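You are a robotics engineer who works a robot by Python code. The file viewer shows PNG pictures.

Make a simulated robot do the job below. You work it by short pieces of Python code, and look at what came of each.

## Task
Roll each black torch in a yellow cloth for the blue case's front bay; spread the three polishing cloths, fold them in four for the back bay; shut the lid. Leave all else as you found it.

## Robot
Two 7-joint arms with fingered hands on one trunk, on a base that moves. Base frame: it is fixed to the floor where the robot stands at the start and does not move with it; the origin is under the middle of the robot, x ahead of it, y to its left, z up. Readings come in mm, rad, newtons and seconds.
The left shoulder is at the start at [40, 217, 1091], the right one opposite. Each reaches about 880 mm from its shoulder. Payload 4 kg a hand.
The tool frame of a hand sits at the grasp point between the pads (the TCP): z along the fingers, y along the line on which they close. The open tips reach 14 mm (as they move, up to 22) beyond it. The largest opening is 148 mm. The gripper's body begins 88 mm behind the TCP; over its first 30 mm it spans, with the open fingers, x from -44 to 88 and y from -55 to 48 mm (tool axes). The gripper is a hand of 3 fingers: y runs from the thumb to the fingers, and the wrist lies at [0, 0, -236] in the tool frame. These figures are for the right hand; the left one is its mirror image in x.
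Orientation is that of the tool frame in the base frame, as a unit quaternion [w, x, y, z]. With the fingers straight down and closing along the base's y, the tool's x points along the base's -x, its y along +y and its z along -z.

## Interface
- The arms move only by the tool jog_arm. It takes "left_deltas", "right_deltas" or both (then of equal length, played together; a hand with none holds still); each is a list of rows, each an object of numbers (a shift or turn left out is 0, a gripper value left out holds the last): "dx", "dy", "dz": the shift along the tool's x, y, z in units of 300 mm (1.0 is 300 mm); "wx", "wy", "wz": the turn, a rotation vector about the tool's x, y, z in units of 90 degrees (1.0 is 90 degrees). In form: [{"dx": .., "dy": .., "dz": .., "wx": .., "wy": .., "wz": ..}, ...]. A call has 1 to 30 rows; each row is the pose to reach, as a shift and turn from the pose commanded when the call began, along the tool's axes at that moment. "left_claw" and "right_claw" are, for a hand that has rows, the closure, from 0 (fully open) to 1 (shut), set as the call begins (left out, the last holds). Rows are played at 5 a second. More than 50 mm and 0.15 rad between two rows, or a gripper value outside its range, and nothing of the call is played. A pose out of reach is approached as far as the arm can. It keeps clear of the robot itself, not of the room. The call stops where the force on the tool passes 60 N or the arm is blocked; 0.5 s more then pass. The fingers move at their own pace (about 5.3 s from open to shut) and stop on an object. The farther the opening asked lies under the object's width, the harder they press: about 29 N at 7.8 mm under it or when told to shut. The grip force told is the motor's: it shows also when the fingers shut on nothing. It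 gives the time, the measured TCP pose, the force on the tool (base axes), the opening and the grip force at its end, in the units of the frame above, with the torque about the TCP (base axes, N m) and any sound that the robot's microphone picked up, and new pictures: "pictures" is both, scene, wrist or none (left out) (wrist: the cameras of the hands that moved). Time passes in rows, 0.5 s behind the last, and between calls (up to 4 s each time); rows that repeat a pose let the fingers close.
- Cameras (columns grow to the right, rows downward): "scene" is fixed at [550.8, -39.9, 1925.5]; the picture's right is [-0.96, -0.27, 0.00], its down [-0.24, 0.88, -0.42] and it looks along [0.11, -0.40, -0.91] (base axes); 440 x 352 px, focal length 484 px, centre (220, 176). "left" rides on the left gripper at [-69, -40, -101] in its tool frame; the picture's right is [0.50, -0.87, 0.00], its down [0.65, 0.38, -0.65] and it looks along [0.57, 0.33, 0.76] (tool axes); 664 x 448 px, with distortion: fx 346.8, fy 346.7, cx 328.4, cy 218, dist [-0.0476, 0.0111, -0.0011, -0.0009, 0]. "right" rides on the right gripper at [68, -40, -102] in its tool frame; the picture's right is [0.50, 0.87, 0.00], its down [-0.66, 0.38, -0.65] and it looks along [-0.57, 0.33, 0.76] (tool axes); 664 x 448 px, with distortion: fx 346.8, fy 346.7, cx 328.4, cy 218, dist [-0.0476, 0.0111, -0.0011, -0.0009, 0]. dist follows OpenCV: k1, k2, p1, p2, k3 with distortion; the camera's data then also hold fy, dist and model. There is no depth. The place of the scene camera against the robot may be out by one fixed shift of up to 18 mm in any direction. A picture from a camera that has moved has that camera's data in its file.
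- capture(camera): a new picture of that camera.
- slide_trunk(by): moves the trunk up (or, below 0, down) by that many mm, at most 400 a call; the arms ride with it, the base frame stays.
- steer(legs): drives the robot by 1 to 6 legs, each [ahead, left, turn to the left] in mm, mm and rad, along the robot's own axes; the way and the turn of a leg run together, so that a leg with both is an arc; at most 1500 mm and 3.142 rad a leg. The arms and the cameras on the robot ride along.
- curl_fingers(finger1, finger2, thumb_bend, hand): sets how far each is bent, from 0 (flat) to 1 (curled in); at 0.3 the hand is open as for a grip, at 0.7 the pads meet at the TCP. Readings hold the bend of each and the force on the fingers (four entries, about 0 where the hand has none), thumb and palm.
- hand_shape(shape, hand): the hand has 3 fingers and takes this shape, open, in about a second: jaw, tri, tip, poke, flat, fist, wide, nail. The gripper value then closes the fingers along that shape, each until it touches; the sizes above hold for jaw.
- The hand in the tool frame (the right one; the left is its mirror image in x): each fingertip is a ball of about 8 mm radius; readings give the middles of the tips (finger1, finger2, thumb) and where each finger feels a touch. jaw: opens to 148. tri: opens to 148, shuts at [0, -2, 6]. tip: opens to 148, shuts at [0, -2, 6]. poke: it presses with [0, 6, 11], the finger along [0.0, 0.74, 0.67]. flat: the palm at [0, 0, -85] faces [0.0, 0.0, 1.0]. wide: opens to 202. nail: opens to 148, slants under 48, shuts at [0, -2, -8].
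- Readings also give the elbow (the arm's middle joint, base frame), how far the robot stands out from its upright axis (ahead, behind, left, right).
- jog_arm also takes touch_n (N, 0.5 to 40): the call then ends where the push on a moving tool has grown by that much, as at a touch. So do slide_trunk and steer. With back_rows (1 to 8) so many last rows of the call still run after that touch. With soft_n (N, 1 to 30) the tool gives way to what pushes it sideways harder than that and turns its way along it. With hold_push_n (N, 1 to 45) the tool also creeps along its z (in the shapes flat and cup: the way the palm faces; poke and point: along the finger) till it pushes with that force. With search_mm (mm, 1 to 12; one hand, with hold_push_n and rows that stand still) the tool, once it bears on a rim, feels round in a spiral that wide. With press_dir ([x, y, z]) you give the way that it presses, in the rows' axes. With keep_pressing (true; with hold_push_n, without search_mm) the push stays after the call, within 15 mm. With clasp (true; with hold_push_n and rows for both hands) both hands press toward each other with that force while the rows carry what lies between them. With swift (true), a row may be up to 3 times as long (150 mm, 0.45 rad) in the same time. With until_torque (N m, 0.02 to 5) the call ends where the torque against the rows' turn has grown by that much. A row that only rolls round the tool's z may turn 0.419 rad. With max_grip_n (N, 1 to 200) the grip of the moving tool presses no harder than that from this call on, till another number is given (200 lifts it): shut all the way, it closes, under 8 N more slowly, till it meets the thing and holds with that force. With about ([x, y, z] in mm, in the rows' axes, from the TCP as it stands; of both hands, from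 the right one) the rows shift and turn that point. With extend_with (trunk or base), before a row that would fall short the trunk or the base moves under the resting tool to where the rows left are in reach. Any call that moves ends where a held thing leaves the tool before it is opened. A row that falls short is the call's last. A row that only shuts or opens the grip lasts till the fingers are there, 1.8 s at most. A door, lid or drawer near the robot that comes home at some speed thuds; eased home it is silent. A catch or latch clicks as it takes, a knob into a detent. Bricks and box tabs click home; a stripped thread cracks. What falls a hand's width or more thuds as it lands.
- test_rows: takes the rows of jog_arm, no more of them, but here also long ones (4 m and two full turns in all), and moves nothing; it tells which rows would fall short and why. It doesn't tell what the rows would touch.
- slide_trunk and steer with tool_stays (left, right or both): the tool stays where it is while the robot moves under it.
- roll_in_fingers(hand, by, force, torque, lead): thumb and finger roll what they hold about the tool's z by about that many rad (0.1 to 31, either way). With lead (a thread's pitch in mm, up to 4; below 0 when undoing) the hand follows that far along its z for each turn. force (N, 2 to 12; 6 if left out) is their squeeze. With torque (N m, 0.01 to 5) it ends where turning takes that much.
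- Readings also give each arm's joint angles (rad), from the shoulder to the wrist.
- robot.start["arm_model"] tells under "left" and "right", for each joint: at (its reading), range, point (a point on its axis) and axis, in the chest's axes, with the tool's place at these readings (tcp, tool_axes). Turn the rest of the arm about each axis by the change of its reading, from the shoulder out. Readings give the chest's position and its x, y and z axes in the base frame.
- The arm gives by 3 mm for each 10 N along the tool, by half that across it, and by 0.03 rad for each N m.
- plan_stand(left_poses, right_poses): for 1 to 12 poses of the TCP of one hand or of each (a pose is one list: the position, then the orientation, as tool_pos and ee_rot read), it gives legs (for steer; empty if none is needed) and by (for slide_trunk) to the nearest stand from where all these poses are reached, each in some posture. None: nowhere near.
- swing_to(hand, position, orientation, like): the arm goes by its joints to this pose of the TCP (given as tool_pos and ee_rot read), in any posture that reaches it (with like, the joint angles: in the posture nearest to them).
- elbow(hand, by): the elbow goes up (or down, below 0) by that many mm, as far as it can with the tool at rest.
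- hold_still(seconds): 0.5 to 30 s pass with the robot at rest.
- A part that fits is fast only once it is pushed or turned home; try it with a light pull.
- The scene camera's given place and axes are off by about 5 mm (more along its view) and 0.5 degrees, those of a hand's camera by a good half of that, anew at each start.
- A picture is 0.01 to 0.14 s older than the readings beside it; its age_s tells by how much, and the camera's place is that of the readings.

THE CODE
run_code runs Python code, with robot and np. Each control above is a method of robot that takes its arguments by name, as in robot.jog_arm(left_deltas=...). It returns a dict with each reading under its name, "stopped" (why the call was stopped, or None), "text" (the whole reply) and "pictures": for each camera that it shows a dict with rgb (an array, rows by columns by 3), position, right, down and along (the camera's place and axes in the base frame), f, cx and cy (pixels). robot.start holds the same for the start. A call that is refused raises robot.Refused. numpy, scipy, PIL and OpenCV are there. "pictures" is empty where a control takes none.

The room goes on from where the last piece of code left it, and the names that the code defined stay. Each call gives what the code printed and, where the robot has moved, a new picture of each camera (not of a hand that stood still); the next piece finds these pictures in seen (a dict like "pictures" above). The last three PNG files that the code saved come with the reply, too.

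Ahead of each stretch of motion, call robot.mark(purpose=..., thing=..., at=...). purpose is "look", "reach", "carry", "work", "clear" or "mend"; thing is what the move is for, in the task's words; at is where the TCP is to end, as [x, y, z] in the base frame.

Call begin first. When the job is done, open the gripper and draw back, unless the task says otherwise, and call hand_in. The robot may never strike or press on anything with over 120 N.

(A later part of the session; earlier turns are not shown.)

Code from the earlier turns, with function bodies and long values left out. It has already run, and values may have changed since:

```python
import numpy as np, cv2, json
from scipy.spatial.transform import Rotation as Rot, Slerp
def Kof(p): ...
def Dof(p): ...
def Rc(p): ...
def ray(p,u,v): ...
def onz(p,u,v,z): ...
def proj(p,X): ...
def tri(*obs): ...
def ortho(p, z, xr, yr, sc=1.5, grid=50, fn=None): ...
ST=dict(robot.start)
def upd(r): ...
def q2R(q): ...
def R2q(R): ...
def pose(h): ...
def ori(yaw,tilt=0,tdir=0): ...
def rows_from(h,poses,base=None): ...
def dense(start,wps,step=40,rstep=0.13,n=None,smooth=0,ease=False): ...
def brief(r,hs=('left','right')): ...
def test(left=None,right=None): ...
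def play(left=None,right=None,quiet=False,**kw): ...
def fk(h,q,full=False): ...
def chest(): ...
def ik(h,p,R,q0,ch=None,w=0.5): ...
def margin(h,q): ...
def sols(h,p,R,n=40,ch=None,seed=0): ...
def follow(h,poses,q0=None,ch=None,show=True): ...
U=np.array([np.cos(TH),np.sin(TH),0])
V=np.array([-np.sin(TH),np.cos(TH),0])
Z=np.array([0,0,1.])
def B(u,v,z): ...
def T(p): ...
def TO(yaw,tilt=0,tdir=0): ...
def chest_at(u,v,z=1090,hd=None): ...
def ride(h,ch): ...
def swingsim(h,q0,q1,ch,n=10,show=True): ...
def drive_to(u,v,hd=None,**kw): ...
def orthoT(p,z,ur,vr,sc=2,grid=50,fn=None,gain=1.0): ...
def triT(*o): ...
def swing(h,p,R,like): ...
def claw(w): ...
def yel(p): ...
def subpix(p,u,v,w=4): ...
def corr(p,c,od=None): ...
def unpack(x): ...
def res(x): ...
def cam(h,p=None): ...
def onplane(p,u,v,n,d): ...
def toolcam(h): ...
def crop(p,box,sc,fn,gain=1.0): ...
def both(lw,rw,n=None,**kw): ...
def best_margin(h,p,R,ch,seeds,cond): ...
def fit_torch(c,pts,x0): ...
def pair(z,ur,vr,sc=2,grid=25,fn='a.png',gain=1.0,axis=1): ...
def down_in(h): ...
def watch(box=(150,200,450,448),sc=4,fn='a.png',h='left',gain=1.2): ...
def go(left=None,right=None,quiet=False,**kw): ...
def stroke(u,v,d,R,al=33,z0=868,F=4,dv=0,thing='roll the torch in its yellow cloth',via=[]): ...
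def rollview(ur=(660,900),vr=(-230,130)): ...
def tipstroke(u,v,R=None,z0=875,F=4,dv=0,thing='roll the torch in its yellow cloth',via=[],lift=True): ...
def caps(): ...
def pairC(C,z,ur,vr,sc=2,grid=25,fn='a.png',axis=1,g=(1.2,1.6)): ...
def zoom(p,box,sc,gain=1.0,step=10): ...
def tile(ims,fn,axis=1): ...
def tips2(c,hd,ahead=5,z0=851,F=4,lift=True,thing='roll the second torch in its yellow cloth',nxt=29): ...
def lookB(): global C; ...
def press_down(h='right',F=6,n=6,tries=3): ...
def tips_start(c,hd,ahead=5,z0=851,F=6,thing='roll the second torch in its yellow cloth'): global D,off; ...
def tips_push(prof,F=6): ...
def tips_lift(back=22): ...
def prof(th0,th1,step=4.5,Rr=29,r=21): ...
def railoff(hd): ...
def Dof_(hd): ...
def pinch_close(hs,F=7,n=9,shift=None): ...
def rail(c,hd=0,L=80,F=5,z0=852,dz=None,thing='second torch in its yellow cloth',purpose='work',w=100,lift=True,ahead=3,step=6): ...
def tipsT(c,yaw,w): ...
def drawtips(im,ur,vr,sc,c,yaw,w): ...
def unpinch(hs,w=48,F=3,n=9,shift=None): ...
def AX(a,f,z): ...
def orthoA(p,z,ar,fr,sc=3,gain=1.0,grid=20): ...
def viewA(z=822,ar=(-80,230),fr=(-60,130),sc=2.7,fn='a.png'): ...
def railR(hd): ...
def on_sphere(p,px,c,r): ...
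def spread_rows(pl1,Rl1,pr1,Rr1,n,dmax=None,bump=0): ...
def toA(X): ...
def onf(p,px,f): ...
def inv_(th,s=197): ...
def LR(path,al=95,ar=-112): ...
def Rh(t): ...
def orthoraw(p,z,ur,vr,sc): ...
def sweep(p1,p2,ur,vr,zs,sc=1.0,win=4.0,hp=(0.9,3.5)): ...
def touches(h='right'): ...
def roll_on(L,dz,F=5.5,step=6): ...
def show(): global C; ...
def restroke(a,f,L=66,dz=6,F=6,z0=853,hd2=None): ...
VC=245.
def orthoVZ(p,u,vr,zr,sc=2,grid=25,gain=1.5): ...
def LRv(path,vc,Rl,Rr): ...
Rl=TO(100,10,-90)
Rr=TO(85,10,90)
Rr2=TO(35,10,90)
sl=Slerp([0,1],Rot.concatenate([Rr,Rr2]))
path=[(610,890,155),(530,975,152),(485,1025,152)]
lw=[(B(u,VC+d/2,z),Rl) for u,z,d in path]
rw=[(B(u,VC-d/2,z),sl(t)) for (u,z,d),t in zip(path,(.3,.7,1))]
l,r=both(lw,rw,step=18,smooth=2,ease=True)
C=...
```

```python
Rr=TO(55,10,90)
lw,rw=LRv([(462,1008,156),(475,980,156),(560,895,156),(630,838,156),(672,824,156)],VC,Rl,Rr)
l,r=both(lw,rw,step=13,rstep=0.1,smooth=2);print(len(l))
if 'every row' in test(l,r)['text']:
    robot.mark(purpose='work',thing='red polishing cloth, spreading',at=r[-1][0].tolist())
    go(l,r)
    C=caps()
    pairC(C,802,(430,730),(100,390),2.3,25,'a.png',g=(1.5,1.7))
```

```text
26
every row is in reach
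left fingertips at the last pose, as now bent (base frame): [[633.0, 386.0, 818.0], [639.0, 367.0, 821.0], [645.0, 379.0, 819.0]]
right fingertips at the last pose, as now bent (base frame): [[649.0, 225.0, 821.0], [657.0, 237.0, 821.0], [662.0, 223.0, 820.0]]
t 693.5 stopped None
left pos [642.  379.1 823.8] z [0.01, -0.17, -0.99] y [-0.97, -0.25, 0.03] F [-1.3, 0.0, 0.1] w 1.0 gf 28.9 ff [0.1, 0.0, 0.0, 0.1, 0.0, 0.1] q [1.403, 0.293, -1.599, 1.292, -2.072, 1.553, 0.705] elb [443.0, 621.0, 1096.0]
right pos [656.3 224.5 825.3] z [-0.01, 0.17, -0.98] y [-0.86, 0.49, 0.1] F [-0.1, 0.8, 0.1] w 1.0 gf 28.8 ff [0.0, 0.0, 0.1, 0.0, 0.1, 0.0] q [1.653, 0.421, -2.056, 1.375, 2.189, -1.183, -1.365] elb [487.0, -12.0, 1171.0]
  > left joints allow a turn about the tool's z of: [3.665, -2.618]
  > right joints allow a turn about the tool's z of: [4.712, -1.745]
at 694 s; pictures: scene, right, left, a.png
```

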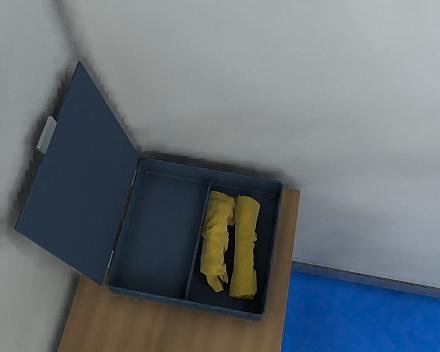

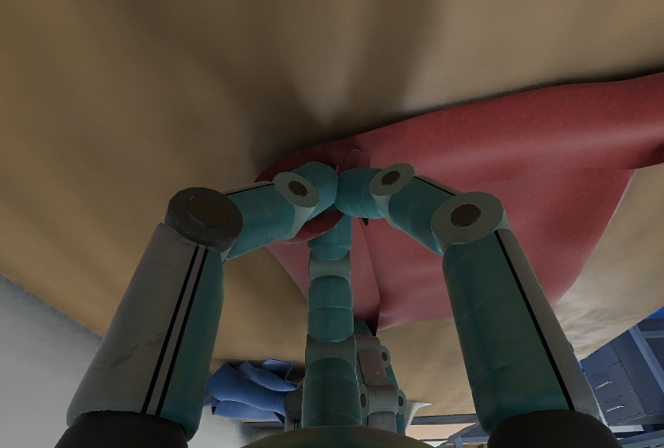

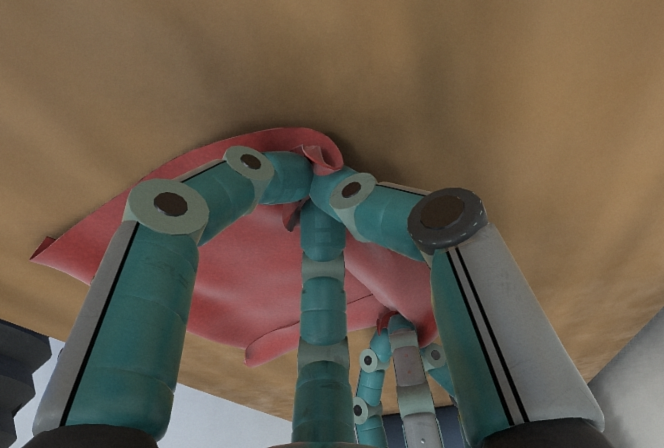

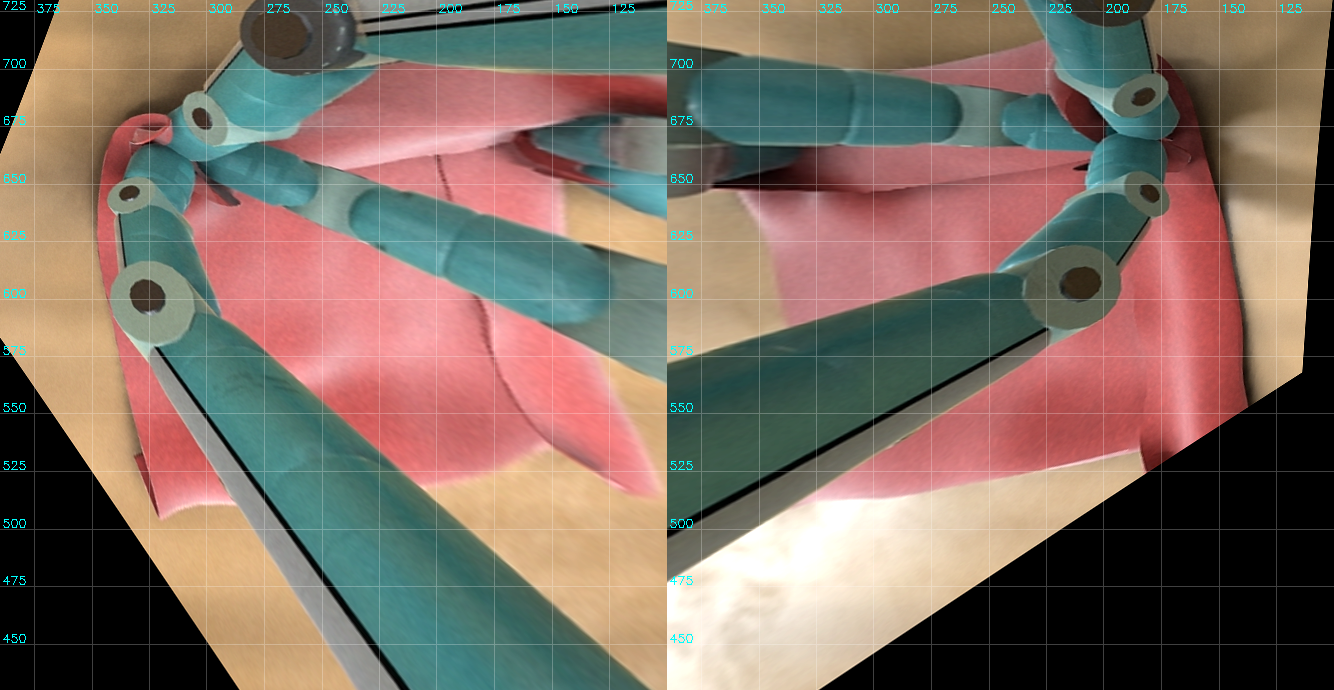

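```python
Rl=TO(106,6,-90);Rr=TO(68,6,90)
lw,rw=LRv([(685,900,156),(700,1000,156),(712,1040,156)],VC,Rl,Rr)
l,r=both(lw,rw,step=16,smooth=2,ease=True);print(len(l))
if 'every row' in test(l,r)['text']:
    robot.mark(purpose='mend',thing='red polishing cloth, tucked hem',at=r[-1][0].tolist())
    go(l,r,quiet=True)
    lw,rw=LRv([(675,1012,157),(600,940,157),(520,860,157),(488,830,157),(478,818,157)],VC,TO(106),TO(68))
    l,r=both(lw,rw,step=13,smooth=2);print(len(l))
    if 'every row' in test(l,r)['text']:
        robot.mark(purpose='work',thing='red polishing cloth, spreading',at=r[-1][0].tolist())
        go(l,r)
        C=caps()
        pairC(C,802,(430,730),(100,390),2.3,25,'a.png',g=(1.5,1.7))
```

```text
16
every row is in reach
left fingertips at the last pose, as now bent (base frame): [[672.0, 388.0, 1035.0], [680.0, 370.0, 1037.0], [684.0, 382.0, 1036.0]]
right fingertips at the last pose, as now bent (base frame): [[687.0, 225.0, 1036.0], [693.0, 238.0, 1035.0], [701.0, 225.0, 1035.0]]
25
every row is in reach
left fingertips at the last pose, as now bent (base frame): [[439.0, 368.0, 813.0], [447.0, 350.0, 813.0], [451.0, 362.0, 813.0]]
right fingertips at the last pose, as now bent (base frame): [[455.0, 205.0, 813.0], [461.0, 219.0, 811.0], [468.0, 206.0, 812.0]]
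t 702.8 stopped None
left pos [448.4 361.5 817.2] z [-0.0, -0.0, -1.0] y [-0.93, -0.36, 0.0] F [0.6, -0.6, -0.4] w 1.0 gf 29.1 ff [0.0, 0.1, 0.0, 0.0, 0.0, 0.0] q [1.386, 0.344, -1.707, 2.049, -2.375, 1.78, 1.461] elb [436.0, 639.0, 1089.0]
right pos [462.8 207.2 816.9] z [0.0, 0.0, -1.0] y [-0.96, 0.3, -0.0] F [0.4, 0.2, 0.9] w 1.0 gf 29.1 ff [0.1, 0.0, 0.0, 0.1, 0.0, 0.0] q [1.74, 0.473, -2.176, 2.171, 1.723, -1.239, -0.712] elb [479.0, -32.0, 1197.9]
  > left joints allow a turn about the tool's z of: [4.887, -1.92]
  > right joints allow a turn about the tool's z of: [3.665, -2.269]
at 703 s; pictures: scene, right, left, a.png
```

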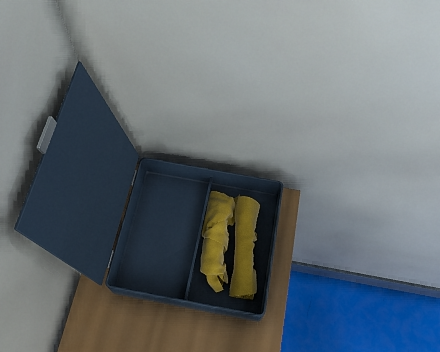

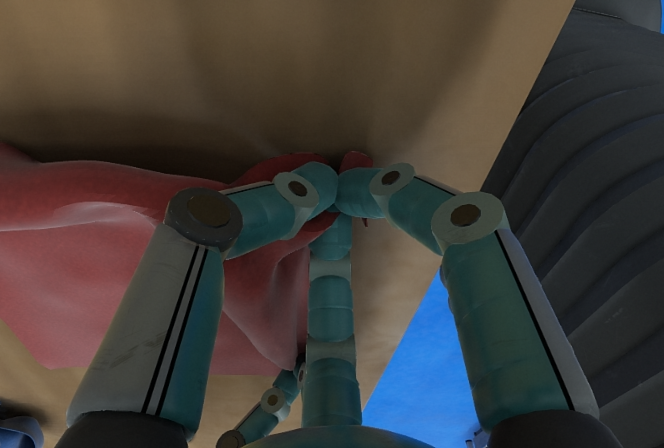

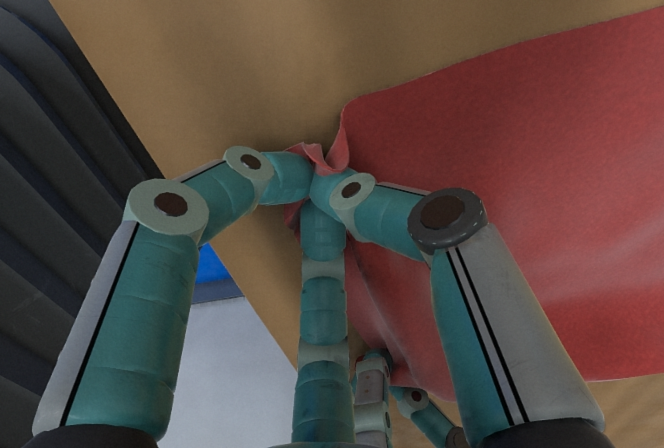

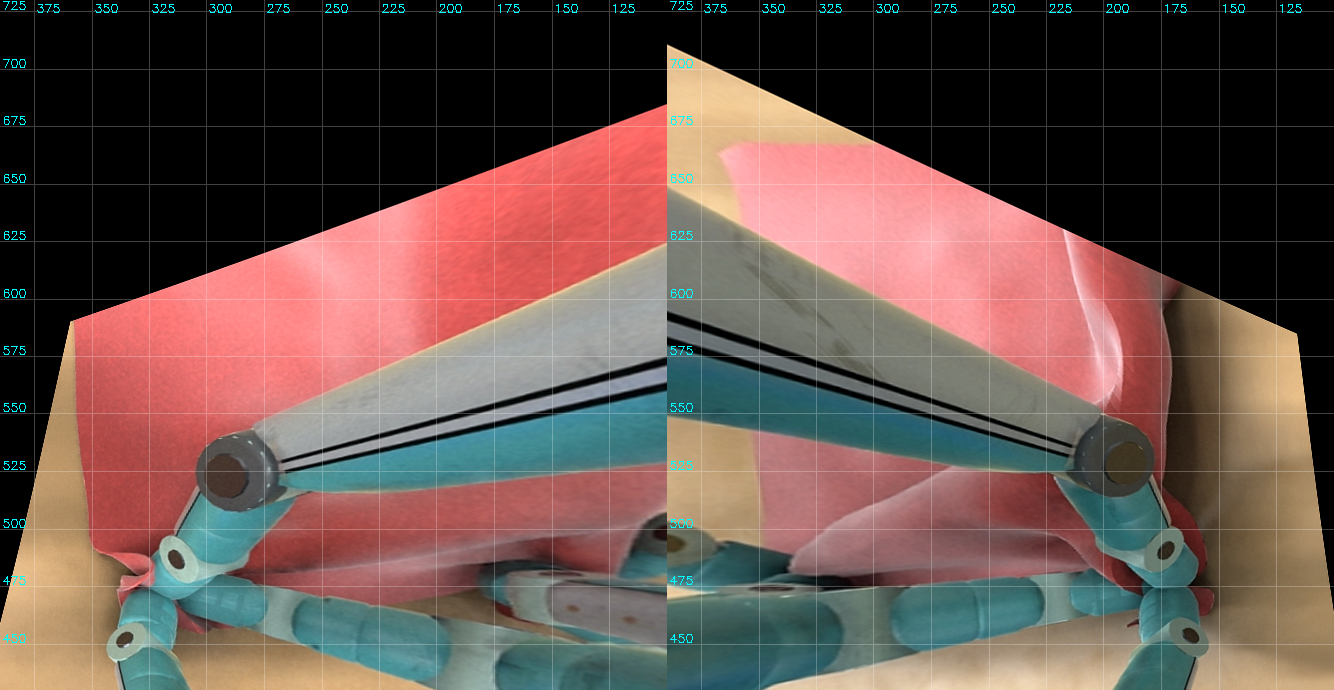

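```python
robot.mark(purpose='work',thing='red polishing cloth, spreading',at=pose('right')[0].tolist())
unpinch(['left','right'],w=48,F=3,n=9,shift={'left':V*3-U*3,'right':-V*8-U*3})
pl,Rl0=pose('left');pr,Rr0=pose('right')
lw=[(pl+Z*30,Rl0),(B(560,345,920),TO(100,5,-90)),(B(600,350,950),TO(95,5,-90))]
rw=[(pr+Z*30,Rr0),(B(560,140,920),TO(78,5,90)),(B(600,135,950),TO(85,5,90))]
l,r=both(lw,rw,step=20,smooth=2,ease=True)
if 'every row' in test(l,r)['text']:
    robot.mark(purpose='reach',thing='red polishing cloth, far corners',at=r[-1][0].tolist())
    go(l,r,quiet=True)
    C=caps()
    pairC(C,802,(430,730),(100,390),2.3,25,'a.png',g=(1.5,1.7))
```

```text
opened None [([474.6, 325.0, 815.0], [0.3, 0.5, 5.6], 49.4), ([475.2, 159.0, 815.2], [-0.1, -0.6, 6.1], 48.9)]
every row is in reach
left fingertips at the last pose, as now bent (base frame): [[548.0, 422.0, 941.0], [557.0, 370.0, 945.0], [600.0, 405.0, 942.0]]
right fingertips at the last pose, as now bent (base frame): [[570.0, 159.0, 940.0], [571.0, 213.0, 946.0], [618.0, 186.0, 942.0]]
at 709 s; pictures: scene, right, left, a.png
```

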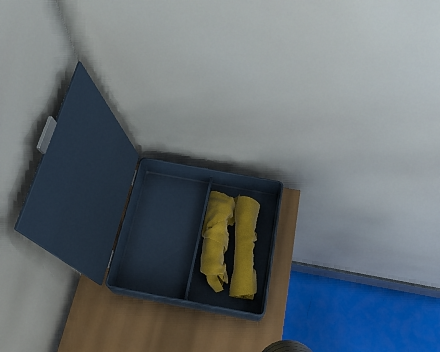

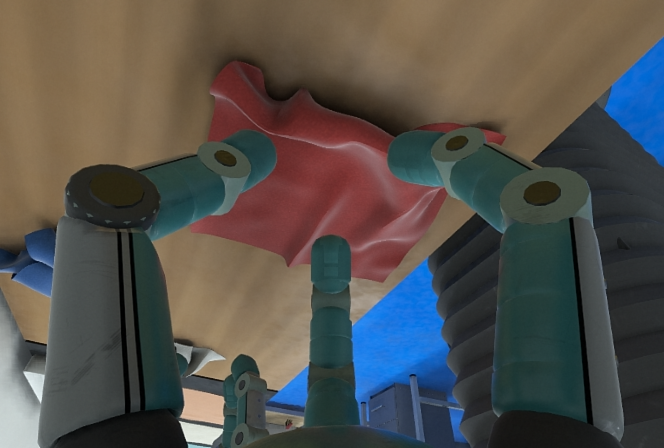

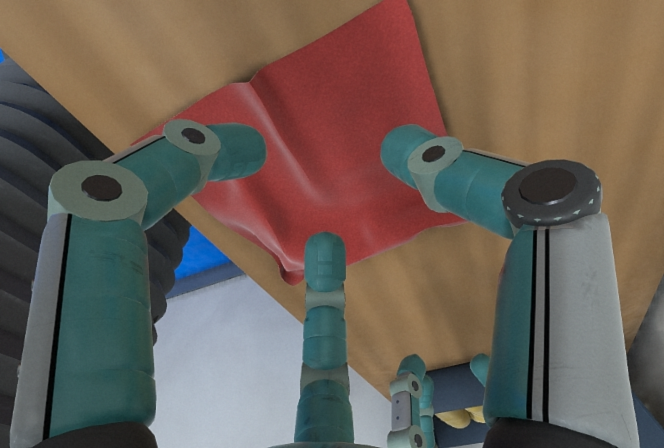

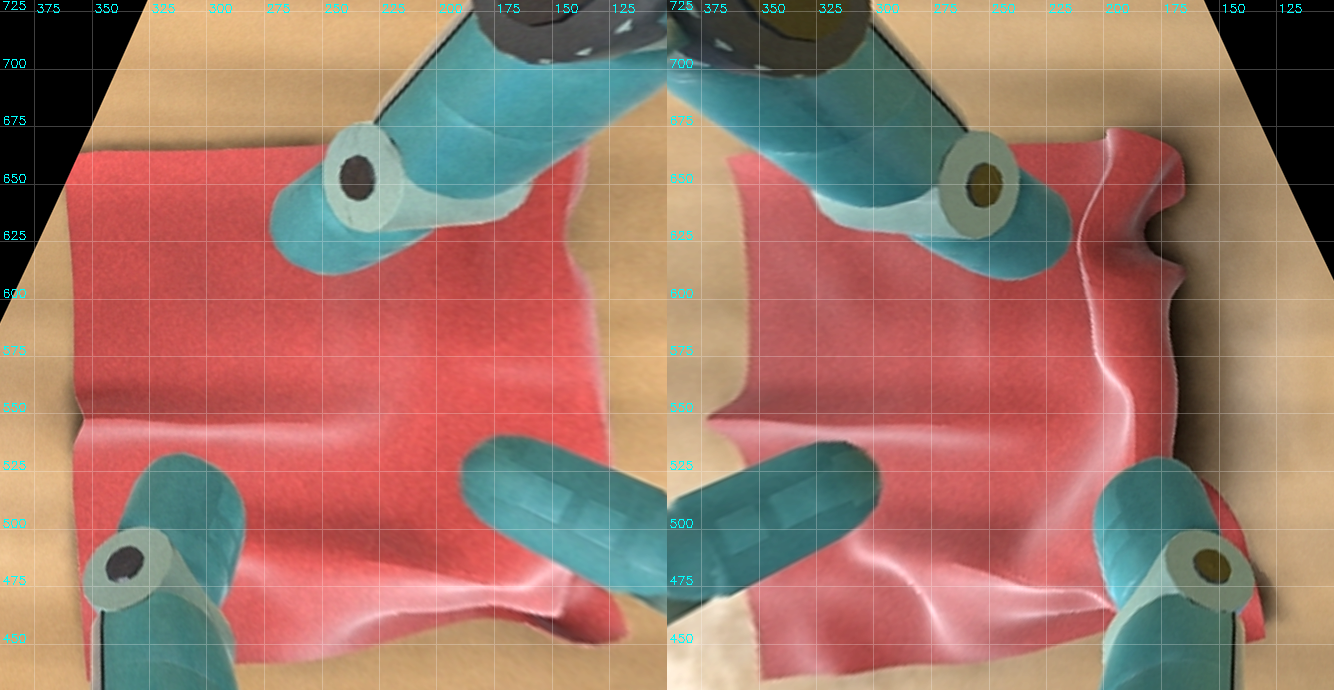

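```python
print(T(C['right']['position']),[T(onz(C['right'],*px,z)).tolist() for px,z in [((213,90),803),((222,68),822),((238,61),824),((258,70),812)]])
Rs=TO(90,-20,0);w=70;off=Rs.apply([0,-(w/2+8),6.])
def th(u,v,z): return (B(u,v,z)-off,Rs)
rw=[th(690,170,880),th(692,184,825),th(688,185,810),th(654,185,809.8),th(652,160,812),th(654,120,818),th(665,105,835)]
r1=dense(pose('right'),rw[:3],step=20,smooth=1);r2=dense(r1[-1],rw[3:],step=8,smooth=1)
lw=[(B(640,365,930),TO(100,5,-90))]
l1=dense(pose('left'),lw,n=len(r1))
print(len(r1),len(r2))
if 'every row' in test(l1+[l1[-1]]*len(r2),r1+r2)['text']:
    robot.mark(purpose='work',thing='red polishing cloth, spreading its margin',at=r2[-1][0].tolist())
    go(l1+[l1[-1]]*len(r2),r1+r2,right_claw=claw(w))
    C=caps()
    pairC(C,802,(430,730),(80,370),2.3,25,'a.png',g=(1.5,1.7))
```

```text
[ 634.6   52.8 1043.9] [[671.8775314292745, 194.63046927927735, 803.0], [666.7386413811436, 165.9485126672237, 822.0], [658.200970010971, 156.15864982773587, 824.0], [645.5908439180631, 161.8697765643105, 812.0]]
8 16
every row is in reach
left fingertips at the last pose, as now bent (base frame): [[584.0, 440.0, 922.0], [599.0, 386.0, 927.0], [638.0, 425.0, 924.0]]
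right fingertips at the last pose, as now bent (base frame): [[600.0, 130.0, 856.0], [596.0, 185.0, 855.0], [643.0, 161.0, 839.0]]
t 714.7 stopped None
left pos [607.  418.1 930.2] z [0.01, -0.09, -1.0] y [-0.97, -0.25, 0.02] F [-0.7, 0.2, -0.1] w 47.8 gf 0.0 ff [0.0, 0.0, 0.0, 0.1, 0.0, 0.0] q [1.62, 0.412, -1.616, 1.538, -2.039, 1.766, 0.747] elb [433.0, 663.0, 1174.0]
right pos [614.8 158.5 855.3] z [-0.34, -0.03, -0.94] y [-0.93, -0.08, 0.35] F [0.8, 1.3, 0.5] w 69.9 gf 0.0 ff [0.0, 0.0, 0.0, 0.0, 0.0, 0.2] q [1.588, 0.424, -1.892, 1.192, 2.534, -1.881, -1.833] elb [487.0, -11.0, 1155.0]
  > left joints allow a turn about the tool's z of: [3.84, -2.618]
  > right joints allow a turn about the tool's z of: [5.236, -1.745]
at 715 s; pictures: scene, right, left, a.png
```

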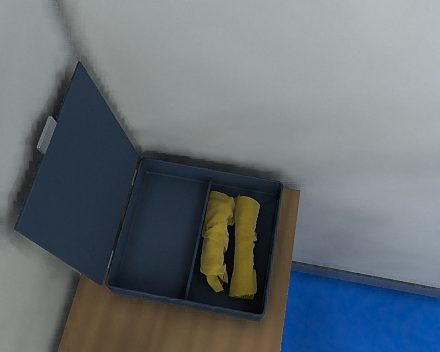

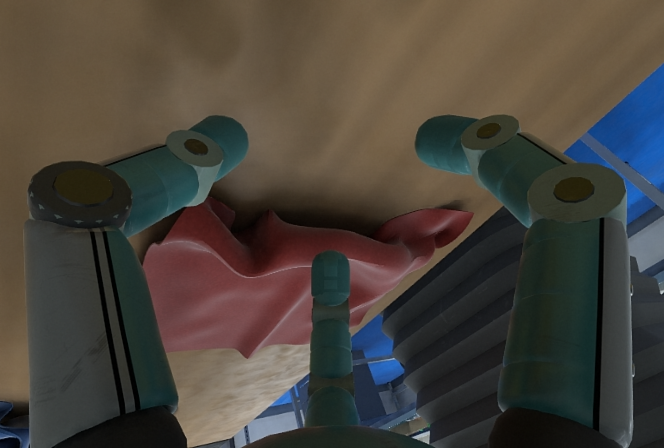

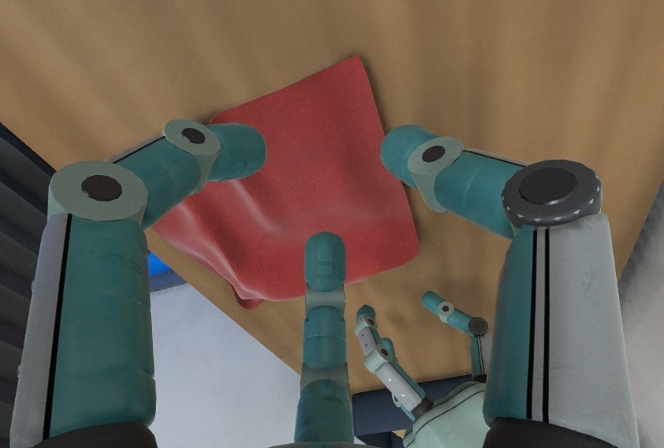

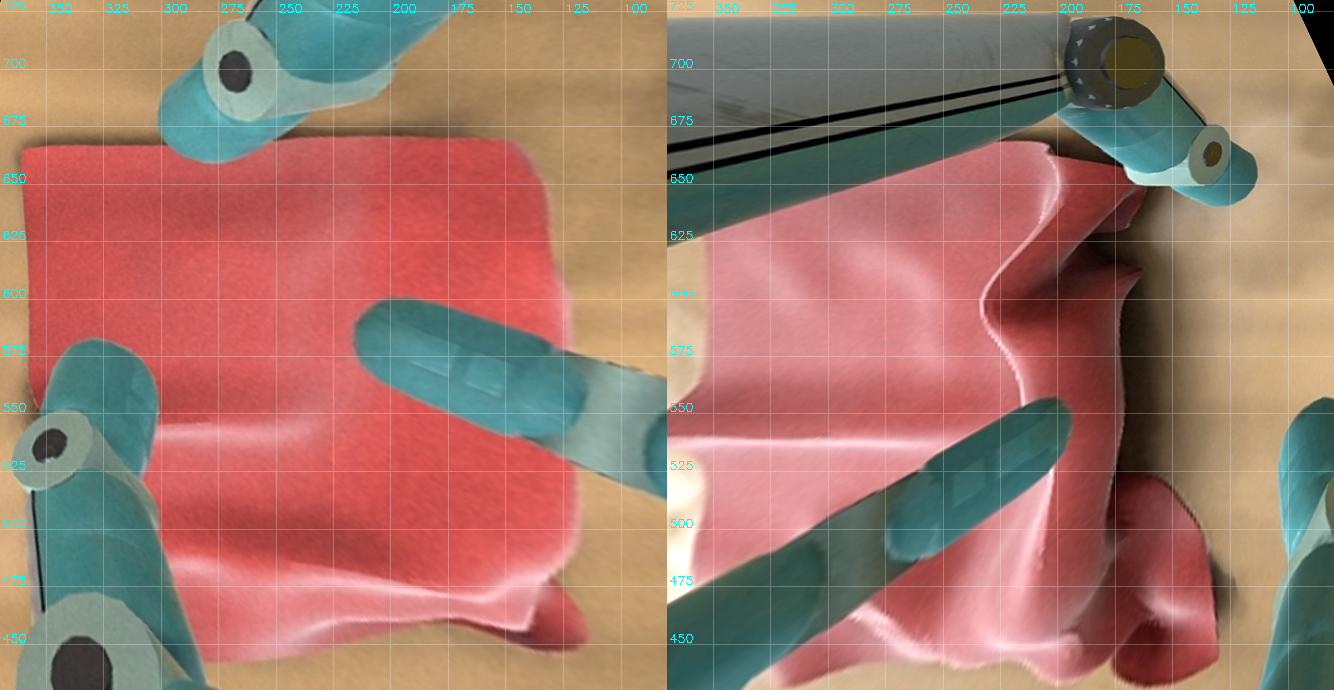

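```python
Rr=TO(0)
rw=[(B(615,140,880),TO(50,-8,0)),(B(610,174,862),Rr),(B(610,176,823),Rr)]
rows=dense(pose('right'),rw,step=14,smooth=1)
if 'every row' in test(right=rows)['text']:
    robot.mark(purpose='mend',thing='red polishing cloth, tucked margin',at=rows[-1][0].tolist())
    go(right=rows,right_claw=claw(50),quiet=True)
    go(right=[pose('right')]*9,right_claw=1.0,quiet=True);print(ST['right_gripper_width'],ST['right_gripper_force'])
    rows=dense(pose('right'),[(B(610,180,850),Rr),(B(610,192,888),Rr)],step=12,smooth=1)
    go(right=rows)
    C=caps()
    tile([zoom(C['left'],(180,100,480,400),2,1.4,20),np.clip(C['right']['rgb']*1.7,0,255).astype(np.uint8)],'a.png')
```

```text
every row is in reach
right fingertips at the last pose, as now bent (base frame): [[555.0, 245.0, 817.0], [628.0, 251.0, 817.0], [597.0, 185.0, 817.0]]
0.0 28.9
t 724.4 stopped None
right pos [591.2 242.9 888. ] z [0.0, -0.0, -1.0] y [-0.08, 1.0, -0.0] F [0.3, -0.2, 0.1] w 0.0 gf 29.0 ff [0.1, 0.0, 0.1, 0.0, 0.0, 0.1] q [1.89, 0.335, -2.171, 1.674, 2.197, -1.258, -0.042] elb [481.0, 16.0, 1253.0]
  > right joints allow a turn about the tool's z of: [3.316, -3.665]
at 724 s; pictures: scene, right, a.png
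```

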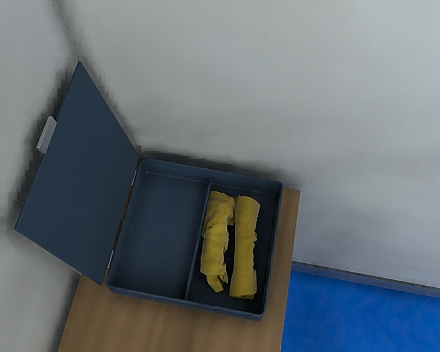

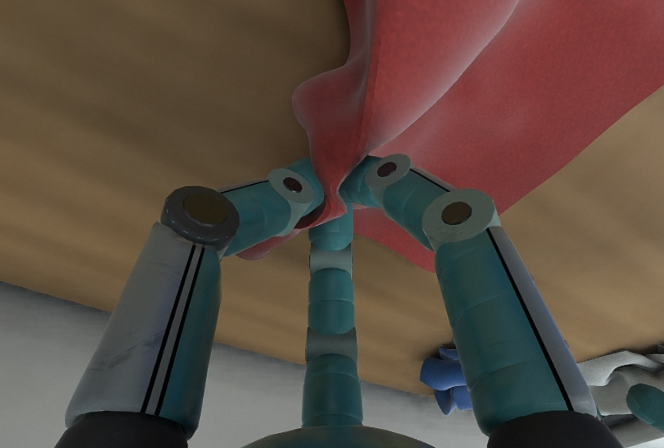

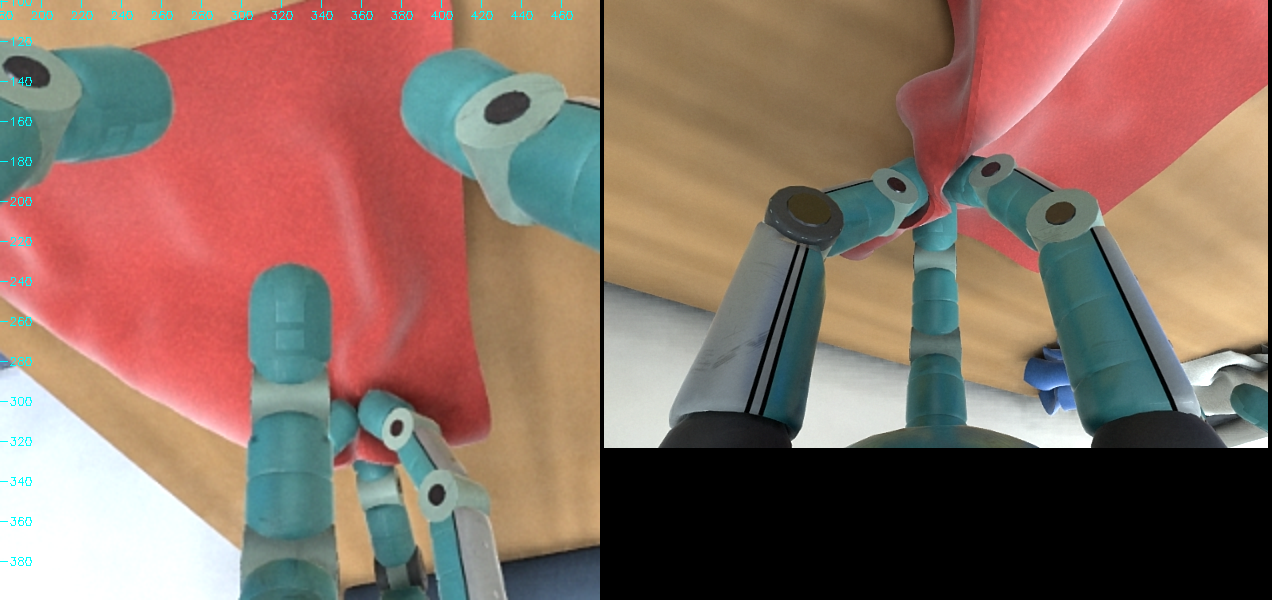

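```python
rw=[(B(610,205,880),Rr),(B(610,240,850),Rr),(B(610,270,824),Rr),(B(610,262,820),Rr),(B(610,220,820),Rr),(B(610,178,819),Rr)]
r=dense(pose('right'),rw,step=11,smooth=1)
l=dense(pose('left'),[(B(645,405,935),TO(100,8,-90))],n=6);l=l+[l[-1]]*(len(r)-6)
if 'every row' in test(l,r)['text']:
    robot.mark(purpose='mend',thing='red polishing cloth, tucked margin',at=r[-1][0].tolist())
    go(l,r)
    C=caps()
    pairC(C,802,(430,730),(80,370),2.3,25,'a.png',g=(1.5,1.7))
```

```text
every row is in reach
left fingertips at the last pose, as now bent (base frame): [[586.0, 480.0, 926.0], [600.0, 426.0, 933.0], [639.0, 465.0, 929.0]]
right fingertips at the last pose, as now bent (base frame): [[585.0, 233.0, 812.0], [601.0, 234.0, 811.0], [594.0, 222.0, 812.0]]
t 729.2 stopped None
left pos [608.3 457.7 935.4] z [0.02, -0.14, -0.99] y [-0.97, -0.26, 0.02] F [-0.4, 0.1, -0.6] w 47.8 gf 0.0 ff [0.1, 0.1, 0.0, 0.0, 0.0, 0.0] q [1.614, 0.524, -1.592, 1.566, -2.007, 1.74, 0.681] elb [415.0, 699.0, 1171.0]
right pos [593.1 231.  822.7] z [-0.0, 0.01, -1.0] y [-0.09, 1.0, 0.01] F [-0.7, 2.1, 7.0] w 0.0 gf 28.7 ff [0.1, 0.1, 0.1, 0.0, 0.1, 0.0] q [1.763, 0.351, -2.201, 1.641, 2.058, -1.164, -0.075] elb [489.0, 11.0, 1206.0]
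  > left joints allow a turn about the tool's z of: [3.665, -2.793]
  > right joints allow a turn about the tool's z of: [3.316, -3.142]
at 729 s; pictures: scene, right, left, a.png
```

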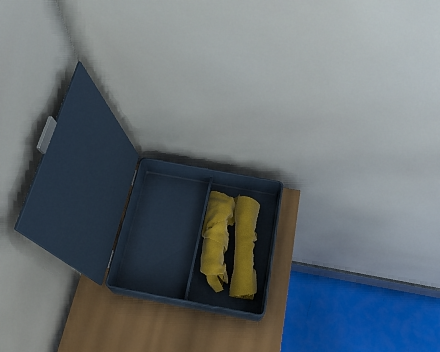

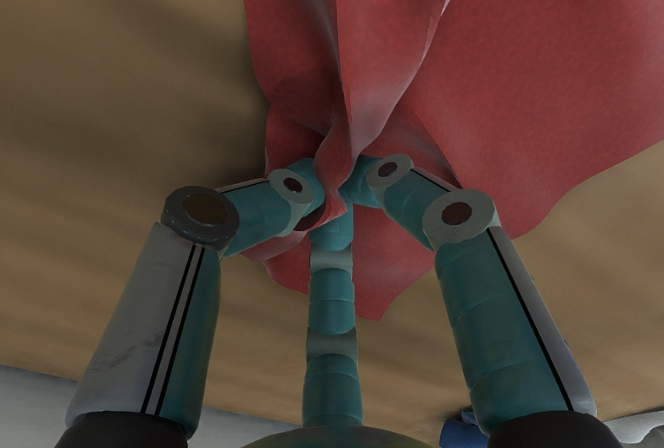

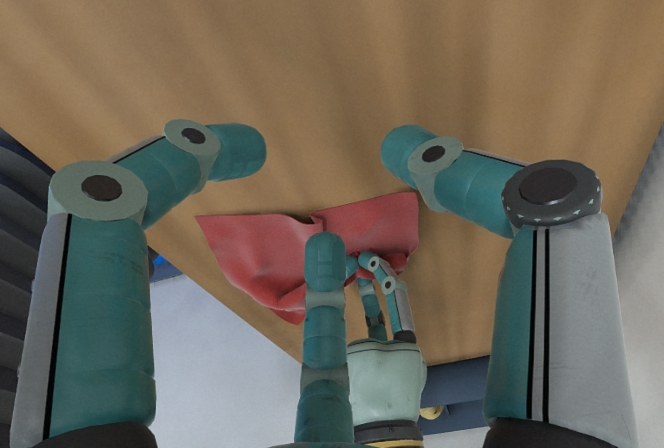

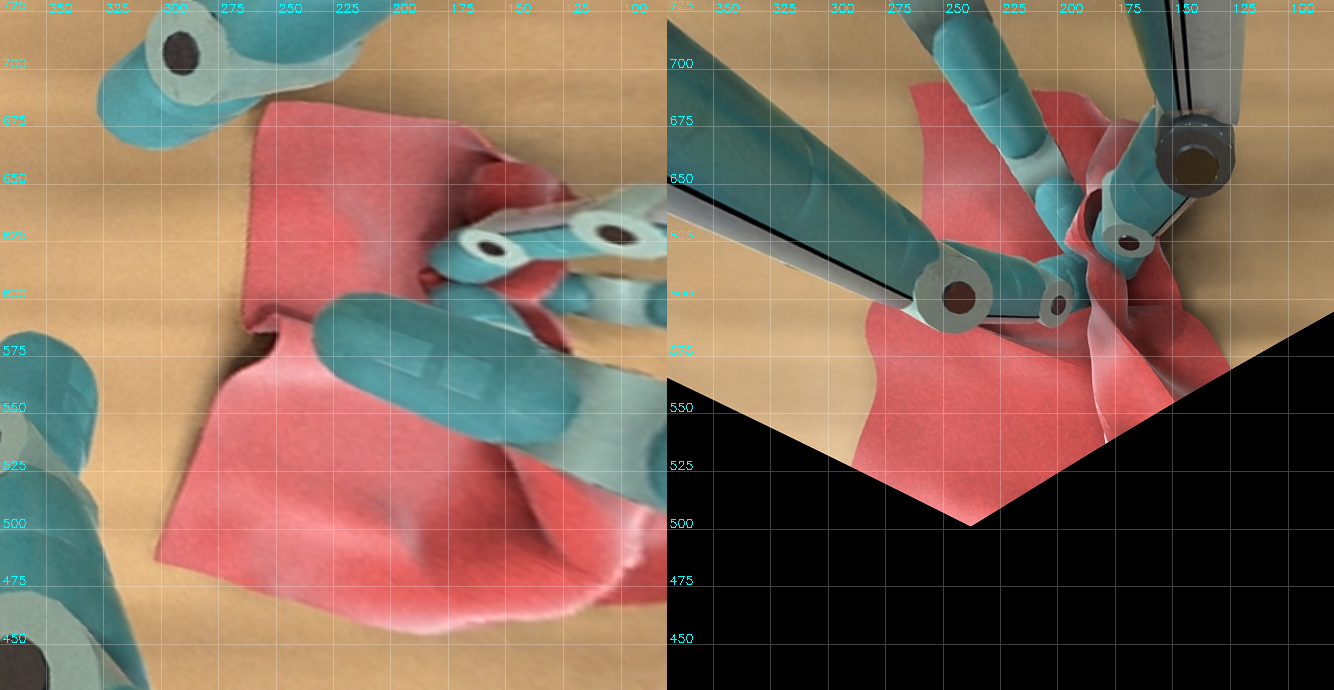

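```python
def cpinch(corner,d1,d2,inset=38):
    """pinch centre and the three hand yaws for a flat corner whose hems leave in directions d1,d2 (deg)"""
    b=np.array([np.cos(np.radians(d1))+np.cos(np.radians(d2)),np.sin(np.radians(d1))+np.sin(np.radians(d2))]);b/=np.linalg.norm(b)
    a=np.degrees(np.arctan2(-b[1],-b[0]))
    return np.array(corner)+b*inset,[round((a+90+k*120+120)%360-120) for k in range(3)]
cF,yF=cpinch((688,260),178,-97);cN,yN=cpinch((487,303),-15,-102);print(cF,yF,cN,yN)
p,R=pose('right')
robot.mark(purpose='mend',thing='red polishing cloth',at=B(*cN,870).tolist())
rows=dense((p,R),[(p+Z*14-V*10,R),(p+Z*16-V*30,R)],n=8)
go(right=rows,right_claw=claw(48),quiet=True)
p,R=pose('right')
rw=[(p+Z*45,R),(B(540,215,895),TO(-15)),(B(cN[0],cN[1]-5,875),TO(-28))]
lw=[(B(690,370,930),TO(70,5,-90)),(B(690,300,905),TO(35)),(B(cF[0]+5,cF[1]+5,875),TO(10))]
l,r=both(lw,rw,step=18,smooth=2,ease=True)
t=test(l,r)
t=test(l[::3]+[l[-1],(B(*cF,815),TO(10))],r[::3]+[r[-1],(B(*cN,815),TO(-28))])
```

```text
[659.1 235.3] [130, -110, 10] [506.9 270.6] [212, -28, 92]
every row is in reach
left fingertips at the last pose, as now bent (base frame): [[663.0, 319.0, 869.0], [609.0, 304.0, 869.0], [648.0, 265.0, 869.0]]
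right fingertips at the last pose, as now bent (base frame): [[464.0, 334.0, 869.0], [514.0, 313.0, 869.0], [471.0, 279.0, 869.0]]
every row is in reach
left fingertips at the last pose, as now bent (base frame): [[659.0, 313.0, 809.0], [604.0, 299.0, 809.0], [644.0, 259.0, 809.0]]
right fingertips at the last pose, as now bent (base frame): [[463.0, 339.0, 809.0], [514.0, 317.0, 809.0], [470.0, 284.0, 809.0]]
at 731 s; pictures: scene, right
```

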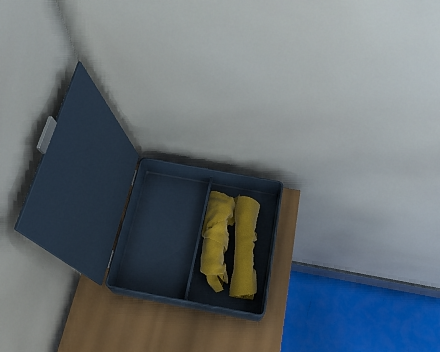

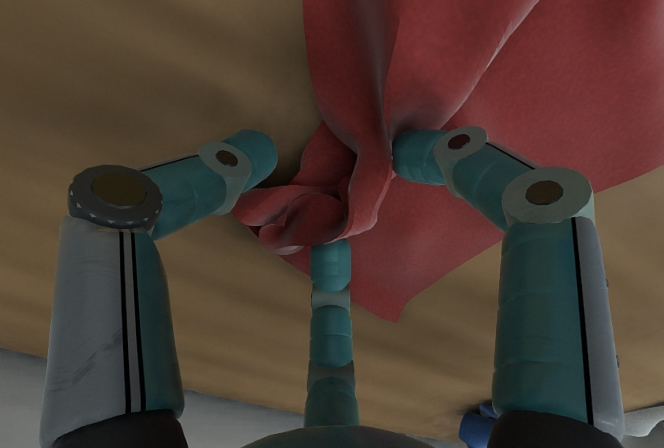

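```python
robot.mark(purpose='reach',thing='red polishing cloth, two flat corners',at=B(*cN,815).tolist())
go(l,r,left_claw=claw(44),right_claw=claw(44))
C=caps()
ur,vr=(440,740),(90,350)
tile([drawtips(drawtips(orthoT(C[h],802,ur,vr,2.5,25,None,1.6),ur,vr,2.5,cF,10,44),ur,vr,2.5,cN,-28,44) for h in('left','right')],'a.png')
```

```text
t 735.6 stopped None
left pos [640.1 296.5 875.3] z [-0.0, -0.0, -1.0] y [-0.26, 0.97, -0.0] F [-0.1, 0.0, -0.1] w 42.9 gf 0.1 ff [0.0, 0.0, 0.0, 0.0, 0.0, 0.0] q [1.611, -0.012, -1.815, 1.098, -1.909, 1.635, -0.798] elb [464.0, 513.0, 1165.0]
right pos [483.9 308.3 874.7] z [-0.0, -0.0, -1.0] y [0.39, 0.92, -0.0] F [0.1, -0.2, 0.0] w 44.7 gf 0.2 ff [0.0, 0.0, 0.0, 0.0, 0.0, 0.0] q [1.997, 0.117, -2.26, 1.96, 2.066, -1.0, 0.787] elb [475.0, 93.0, 1290.0]
  > left joints allow a turn about the tool's z of: [2.094, -4.189]
  > right joints allow a turn about the tool's z of: [2.618, -4.189]
at 736 s; pictures: scene, right, left, a.png
```

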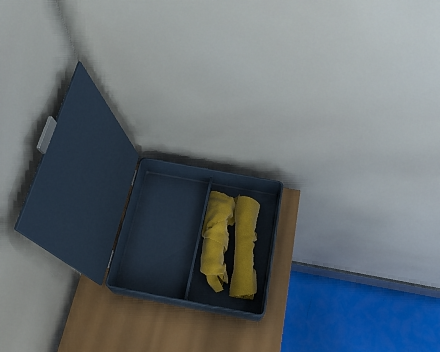

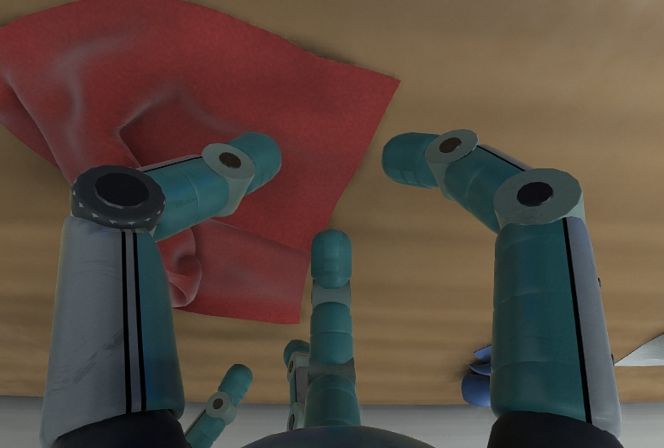

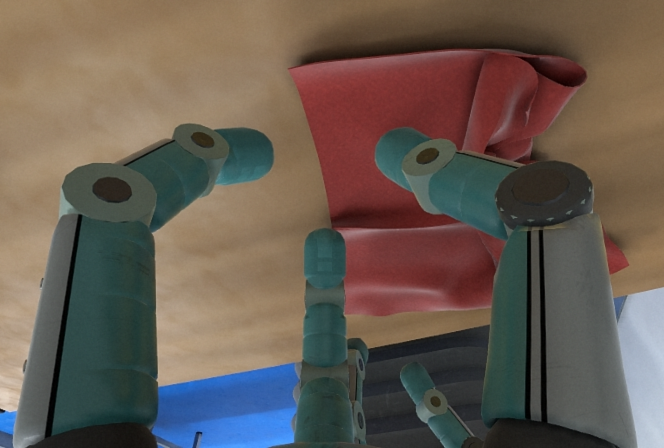

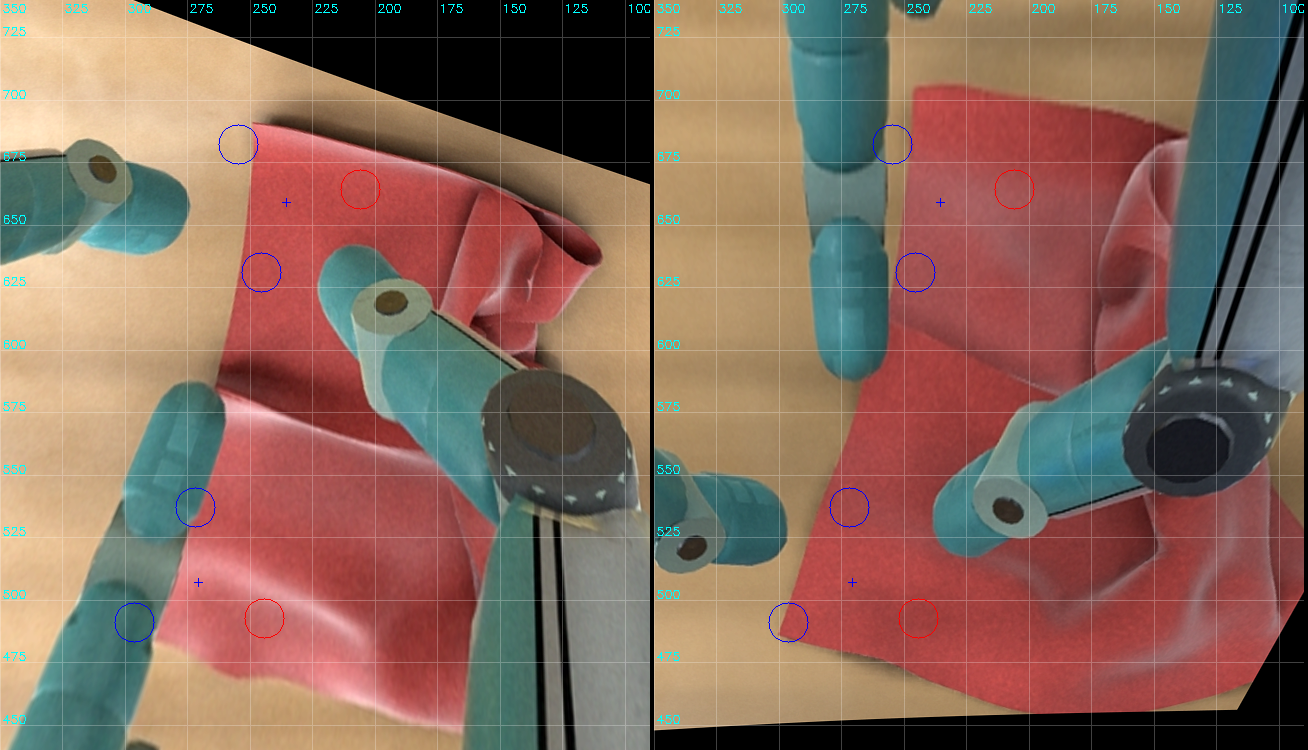

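```python
print(triT((C['left'],289,68),(C['right'],299,323)))
cF,yF=cpinch((693,249),177,-103);cN,yN=cpinch((486,299),-19,-104);print(cF,yF,cN,yN)
Rl=TO(7);Rr=TO(-31)
l,r=both([(B(*cF,840),Rl),(B(*cF,818.5),Rl)],[(B(*cN,840),Rr),(B(*cN,818.5),Rr)],step=11,smooth=1)
if 'every row' in test(l,r)['text']:
    go(l,r,quiet=True)
    pinch_close(['left','right'],F=7,n=9)
    pl,Rl0=pose('left');pr,Rr0=pose('right');print(np.linalg.norm(pl-pr))
    l,r=both([(pl+Z*25,Rl0)],[(pr+Z*25,Rr0)],step=10)
    robot.mark(purpose='work',thing='red polishing cloth, spreading',at=l[-1][0].tolist())
    go(l,r)
```

```text
(array([693. , 247. , 809.5]), [0.1, 0.1])
[662.7 226.1] [127, -113, 7] [504.1 265.6] [208, -32, 88]
every row is in reach
left fingertips at the last pose, as now bent (base frame): [[663.0, 301.0, 812.0], [613.0, 291.0, 812.0], [647.0, 252.0, 812.0]]
right fingertips at the last pose, as now bent (base frame): [[463.0, 333.0, 813.0], [508.0, 310.0, 813.0], [466.0, 281.0, 813.0]]
pressed [([662.6665816607859, 225.85814475021485, 815.5], [-0.7, 0.3, 7.5]), ([503.41848403699805, 266.2232708271212, 815.4], [0.2, 0.3, 7.5])]
shut [([663.1138394669249, 225.21786320679217, 815.4], [-1.1, 0.1, 7.1], 2.1, 29.0), ([503.9251685015298, 266.28046220236445, 815.6], [-0.1, 0.3, 5.9], 1.3, 29.4)]
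164.3995437949875
t 743.4 stopped None
left pos [641.4 281.6 836.7] z [0.0, -0.0, -1.0] y [-0.2, 0.98, -0.0] F [-0.7, 0.5, -0.6] w 1.8 gf 28.7 ff [0.0, 0.0, 0.0, 0.1, 0.1, 0.0] q [1.543, -0.068, -1.84, 1.019, -1.923, 1.58, -0.84] elb [463.0, 492.0, 1139.0]
right pos [479.4 308.  838.4] z [0.0, -0.0, -1.0] y [0.44, 0.9, 0.0] F [0.1, 0.2, -0.2] w 1.3 gf 28.7 ff [0.0, 0.0, 0.0, 0.0, 0.0, 0.0] q [1.876, 0.133, -2.234, 1.958, 1.929, -1.045, 0.948] elb [488.0, 89.0, 1249.0]
  > left joints allow a turn about the tool's z of: [2.094, -4.189]
  > right joints allow a turn about the tool's z of: [2.269, -4.189]
at 743 s; pictures: scene, right, left
```

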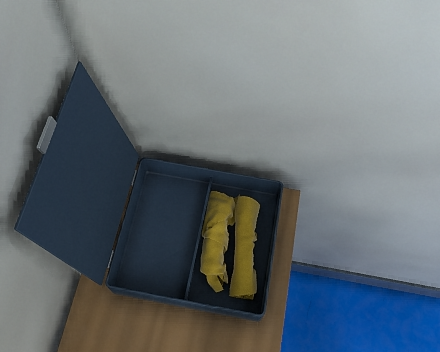

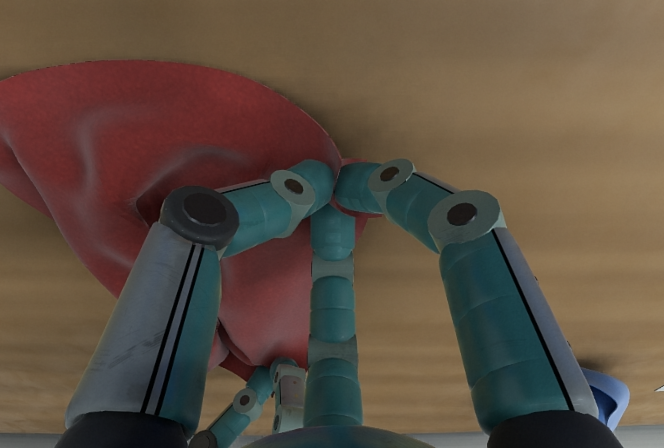

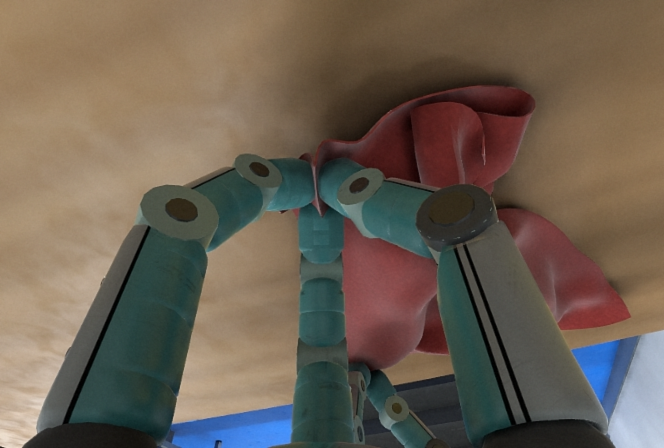

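```python
VC=235.;DD=166.
Rl=TO(102,4,-90);Rr=TO(77,4,90)
l,r=spread_rows(B(470,VC+DD/2,1050),Rl,B(470,VC-DD/2,1050),Rr,24,bump=60)
if 'every row' in test(l,r)['text']:
    robot.mark(purpose='work',thing='red polishing cloth, spreading',at=r[-1][0].tolist())
    go(l,r)
    C=caps()
    tile([zoom(C['left'],(240,0,480,380),1.9,1.4,20),zoom(C['right'],(170,0,440,380),1.9,1.8,20)],'a.png')
```

```text
every row is in reach
left fingertips at the last pose, as now bent (base frame): [[432.0, 360.0, 1043.0], [436.0, 345.0, 1046.0], [446.0, 357.0, 1043.0]]
right fingertips at the last pose, as now bent (base frame): [[448.0, 186.0, 1043.0], [450.0, 201.0, 1045.0], [462.0, 190.0, 1043.0]]
t 748.7 stopped None
left pos [ 439.9  355.7 1049.8] z [0.0, -0.06, -1.0] y [-0.96, -0.29, 0.02] F [0.7, -0.1, 0.2] w 2.1 gf 29.0 ff [0.1, 0.0, 0.0, 0.1, 0.0, 0.0] q [1.82, 0.37, -1.41, 2.066, -1.904, 1.97, 1.295] elb [427.0, 648.0, 1249.0]
right pos [ 455.6  190.6 1049.5] z [-0.01, 0.07, -1.0] y [-0.99, 0.14, 0.02] F [-0.2, 0.4, 0.0] w 1.3 gf 28.7 ff [0.1, 0.0, 0.0, 0.1, 0.0, 0.0] q [2.063, 0.689, -1.716, 2.192, 2.508, -1.714, -0.934] elb [417.0, -103.0, 1296.0]
  > left joints allow a turn about the tool's z of: [4.363, -2.269]
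  > right joints allow a turn about the tool's z of: [4.712, -2.618]
at 749 s; pictures: scene, right, left, a.png
```

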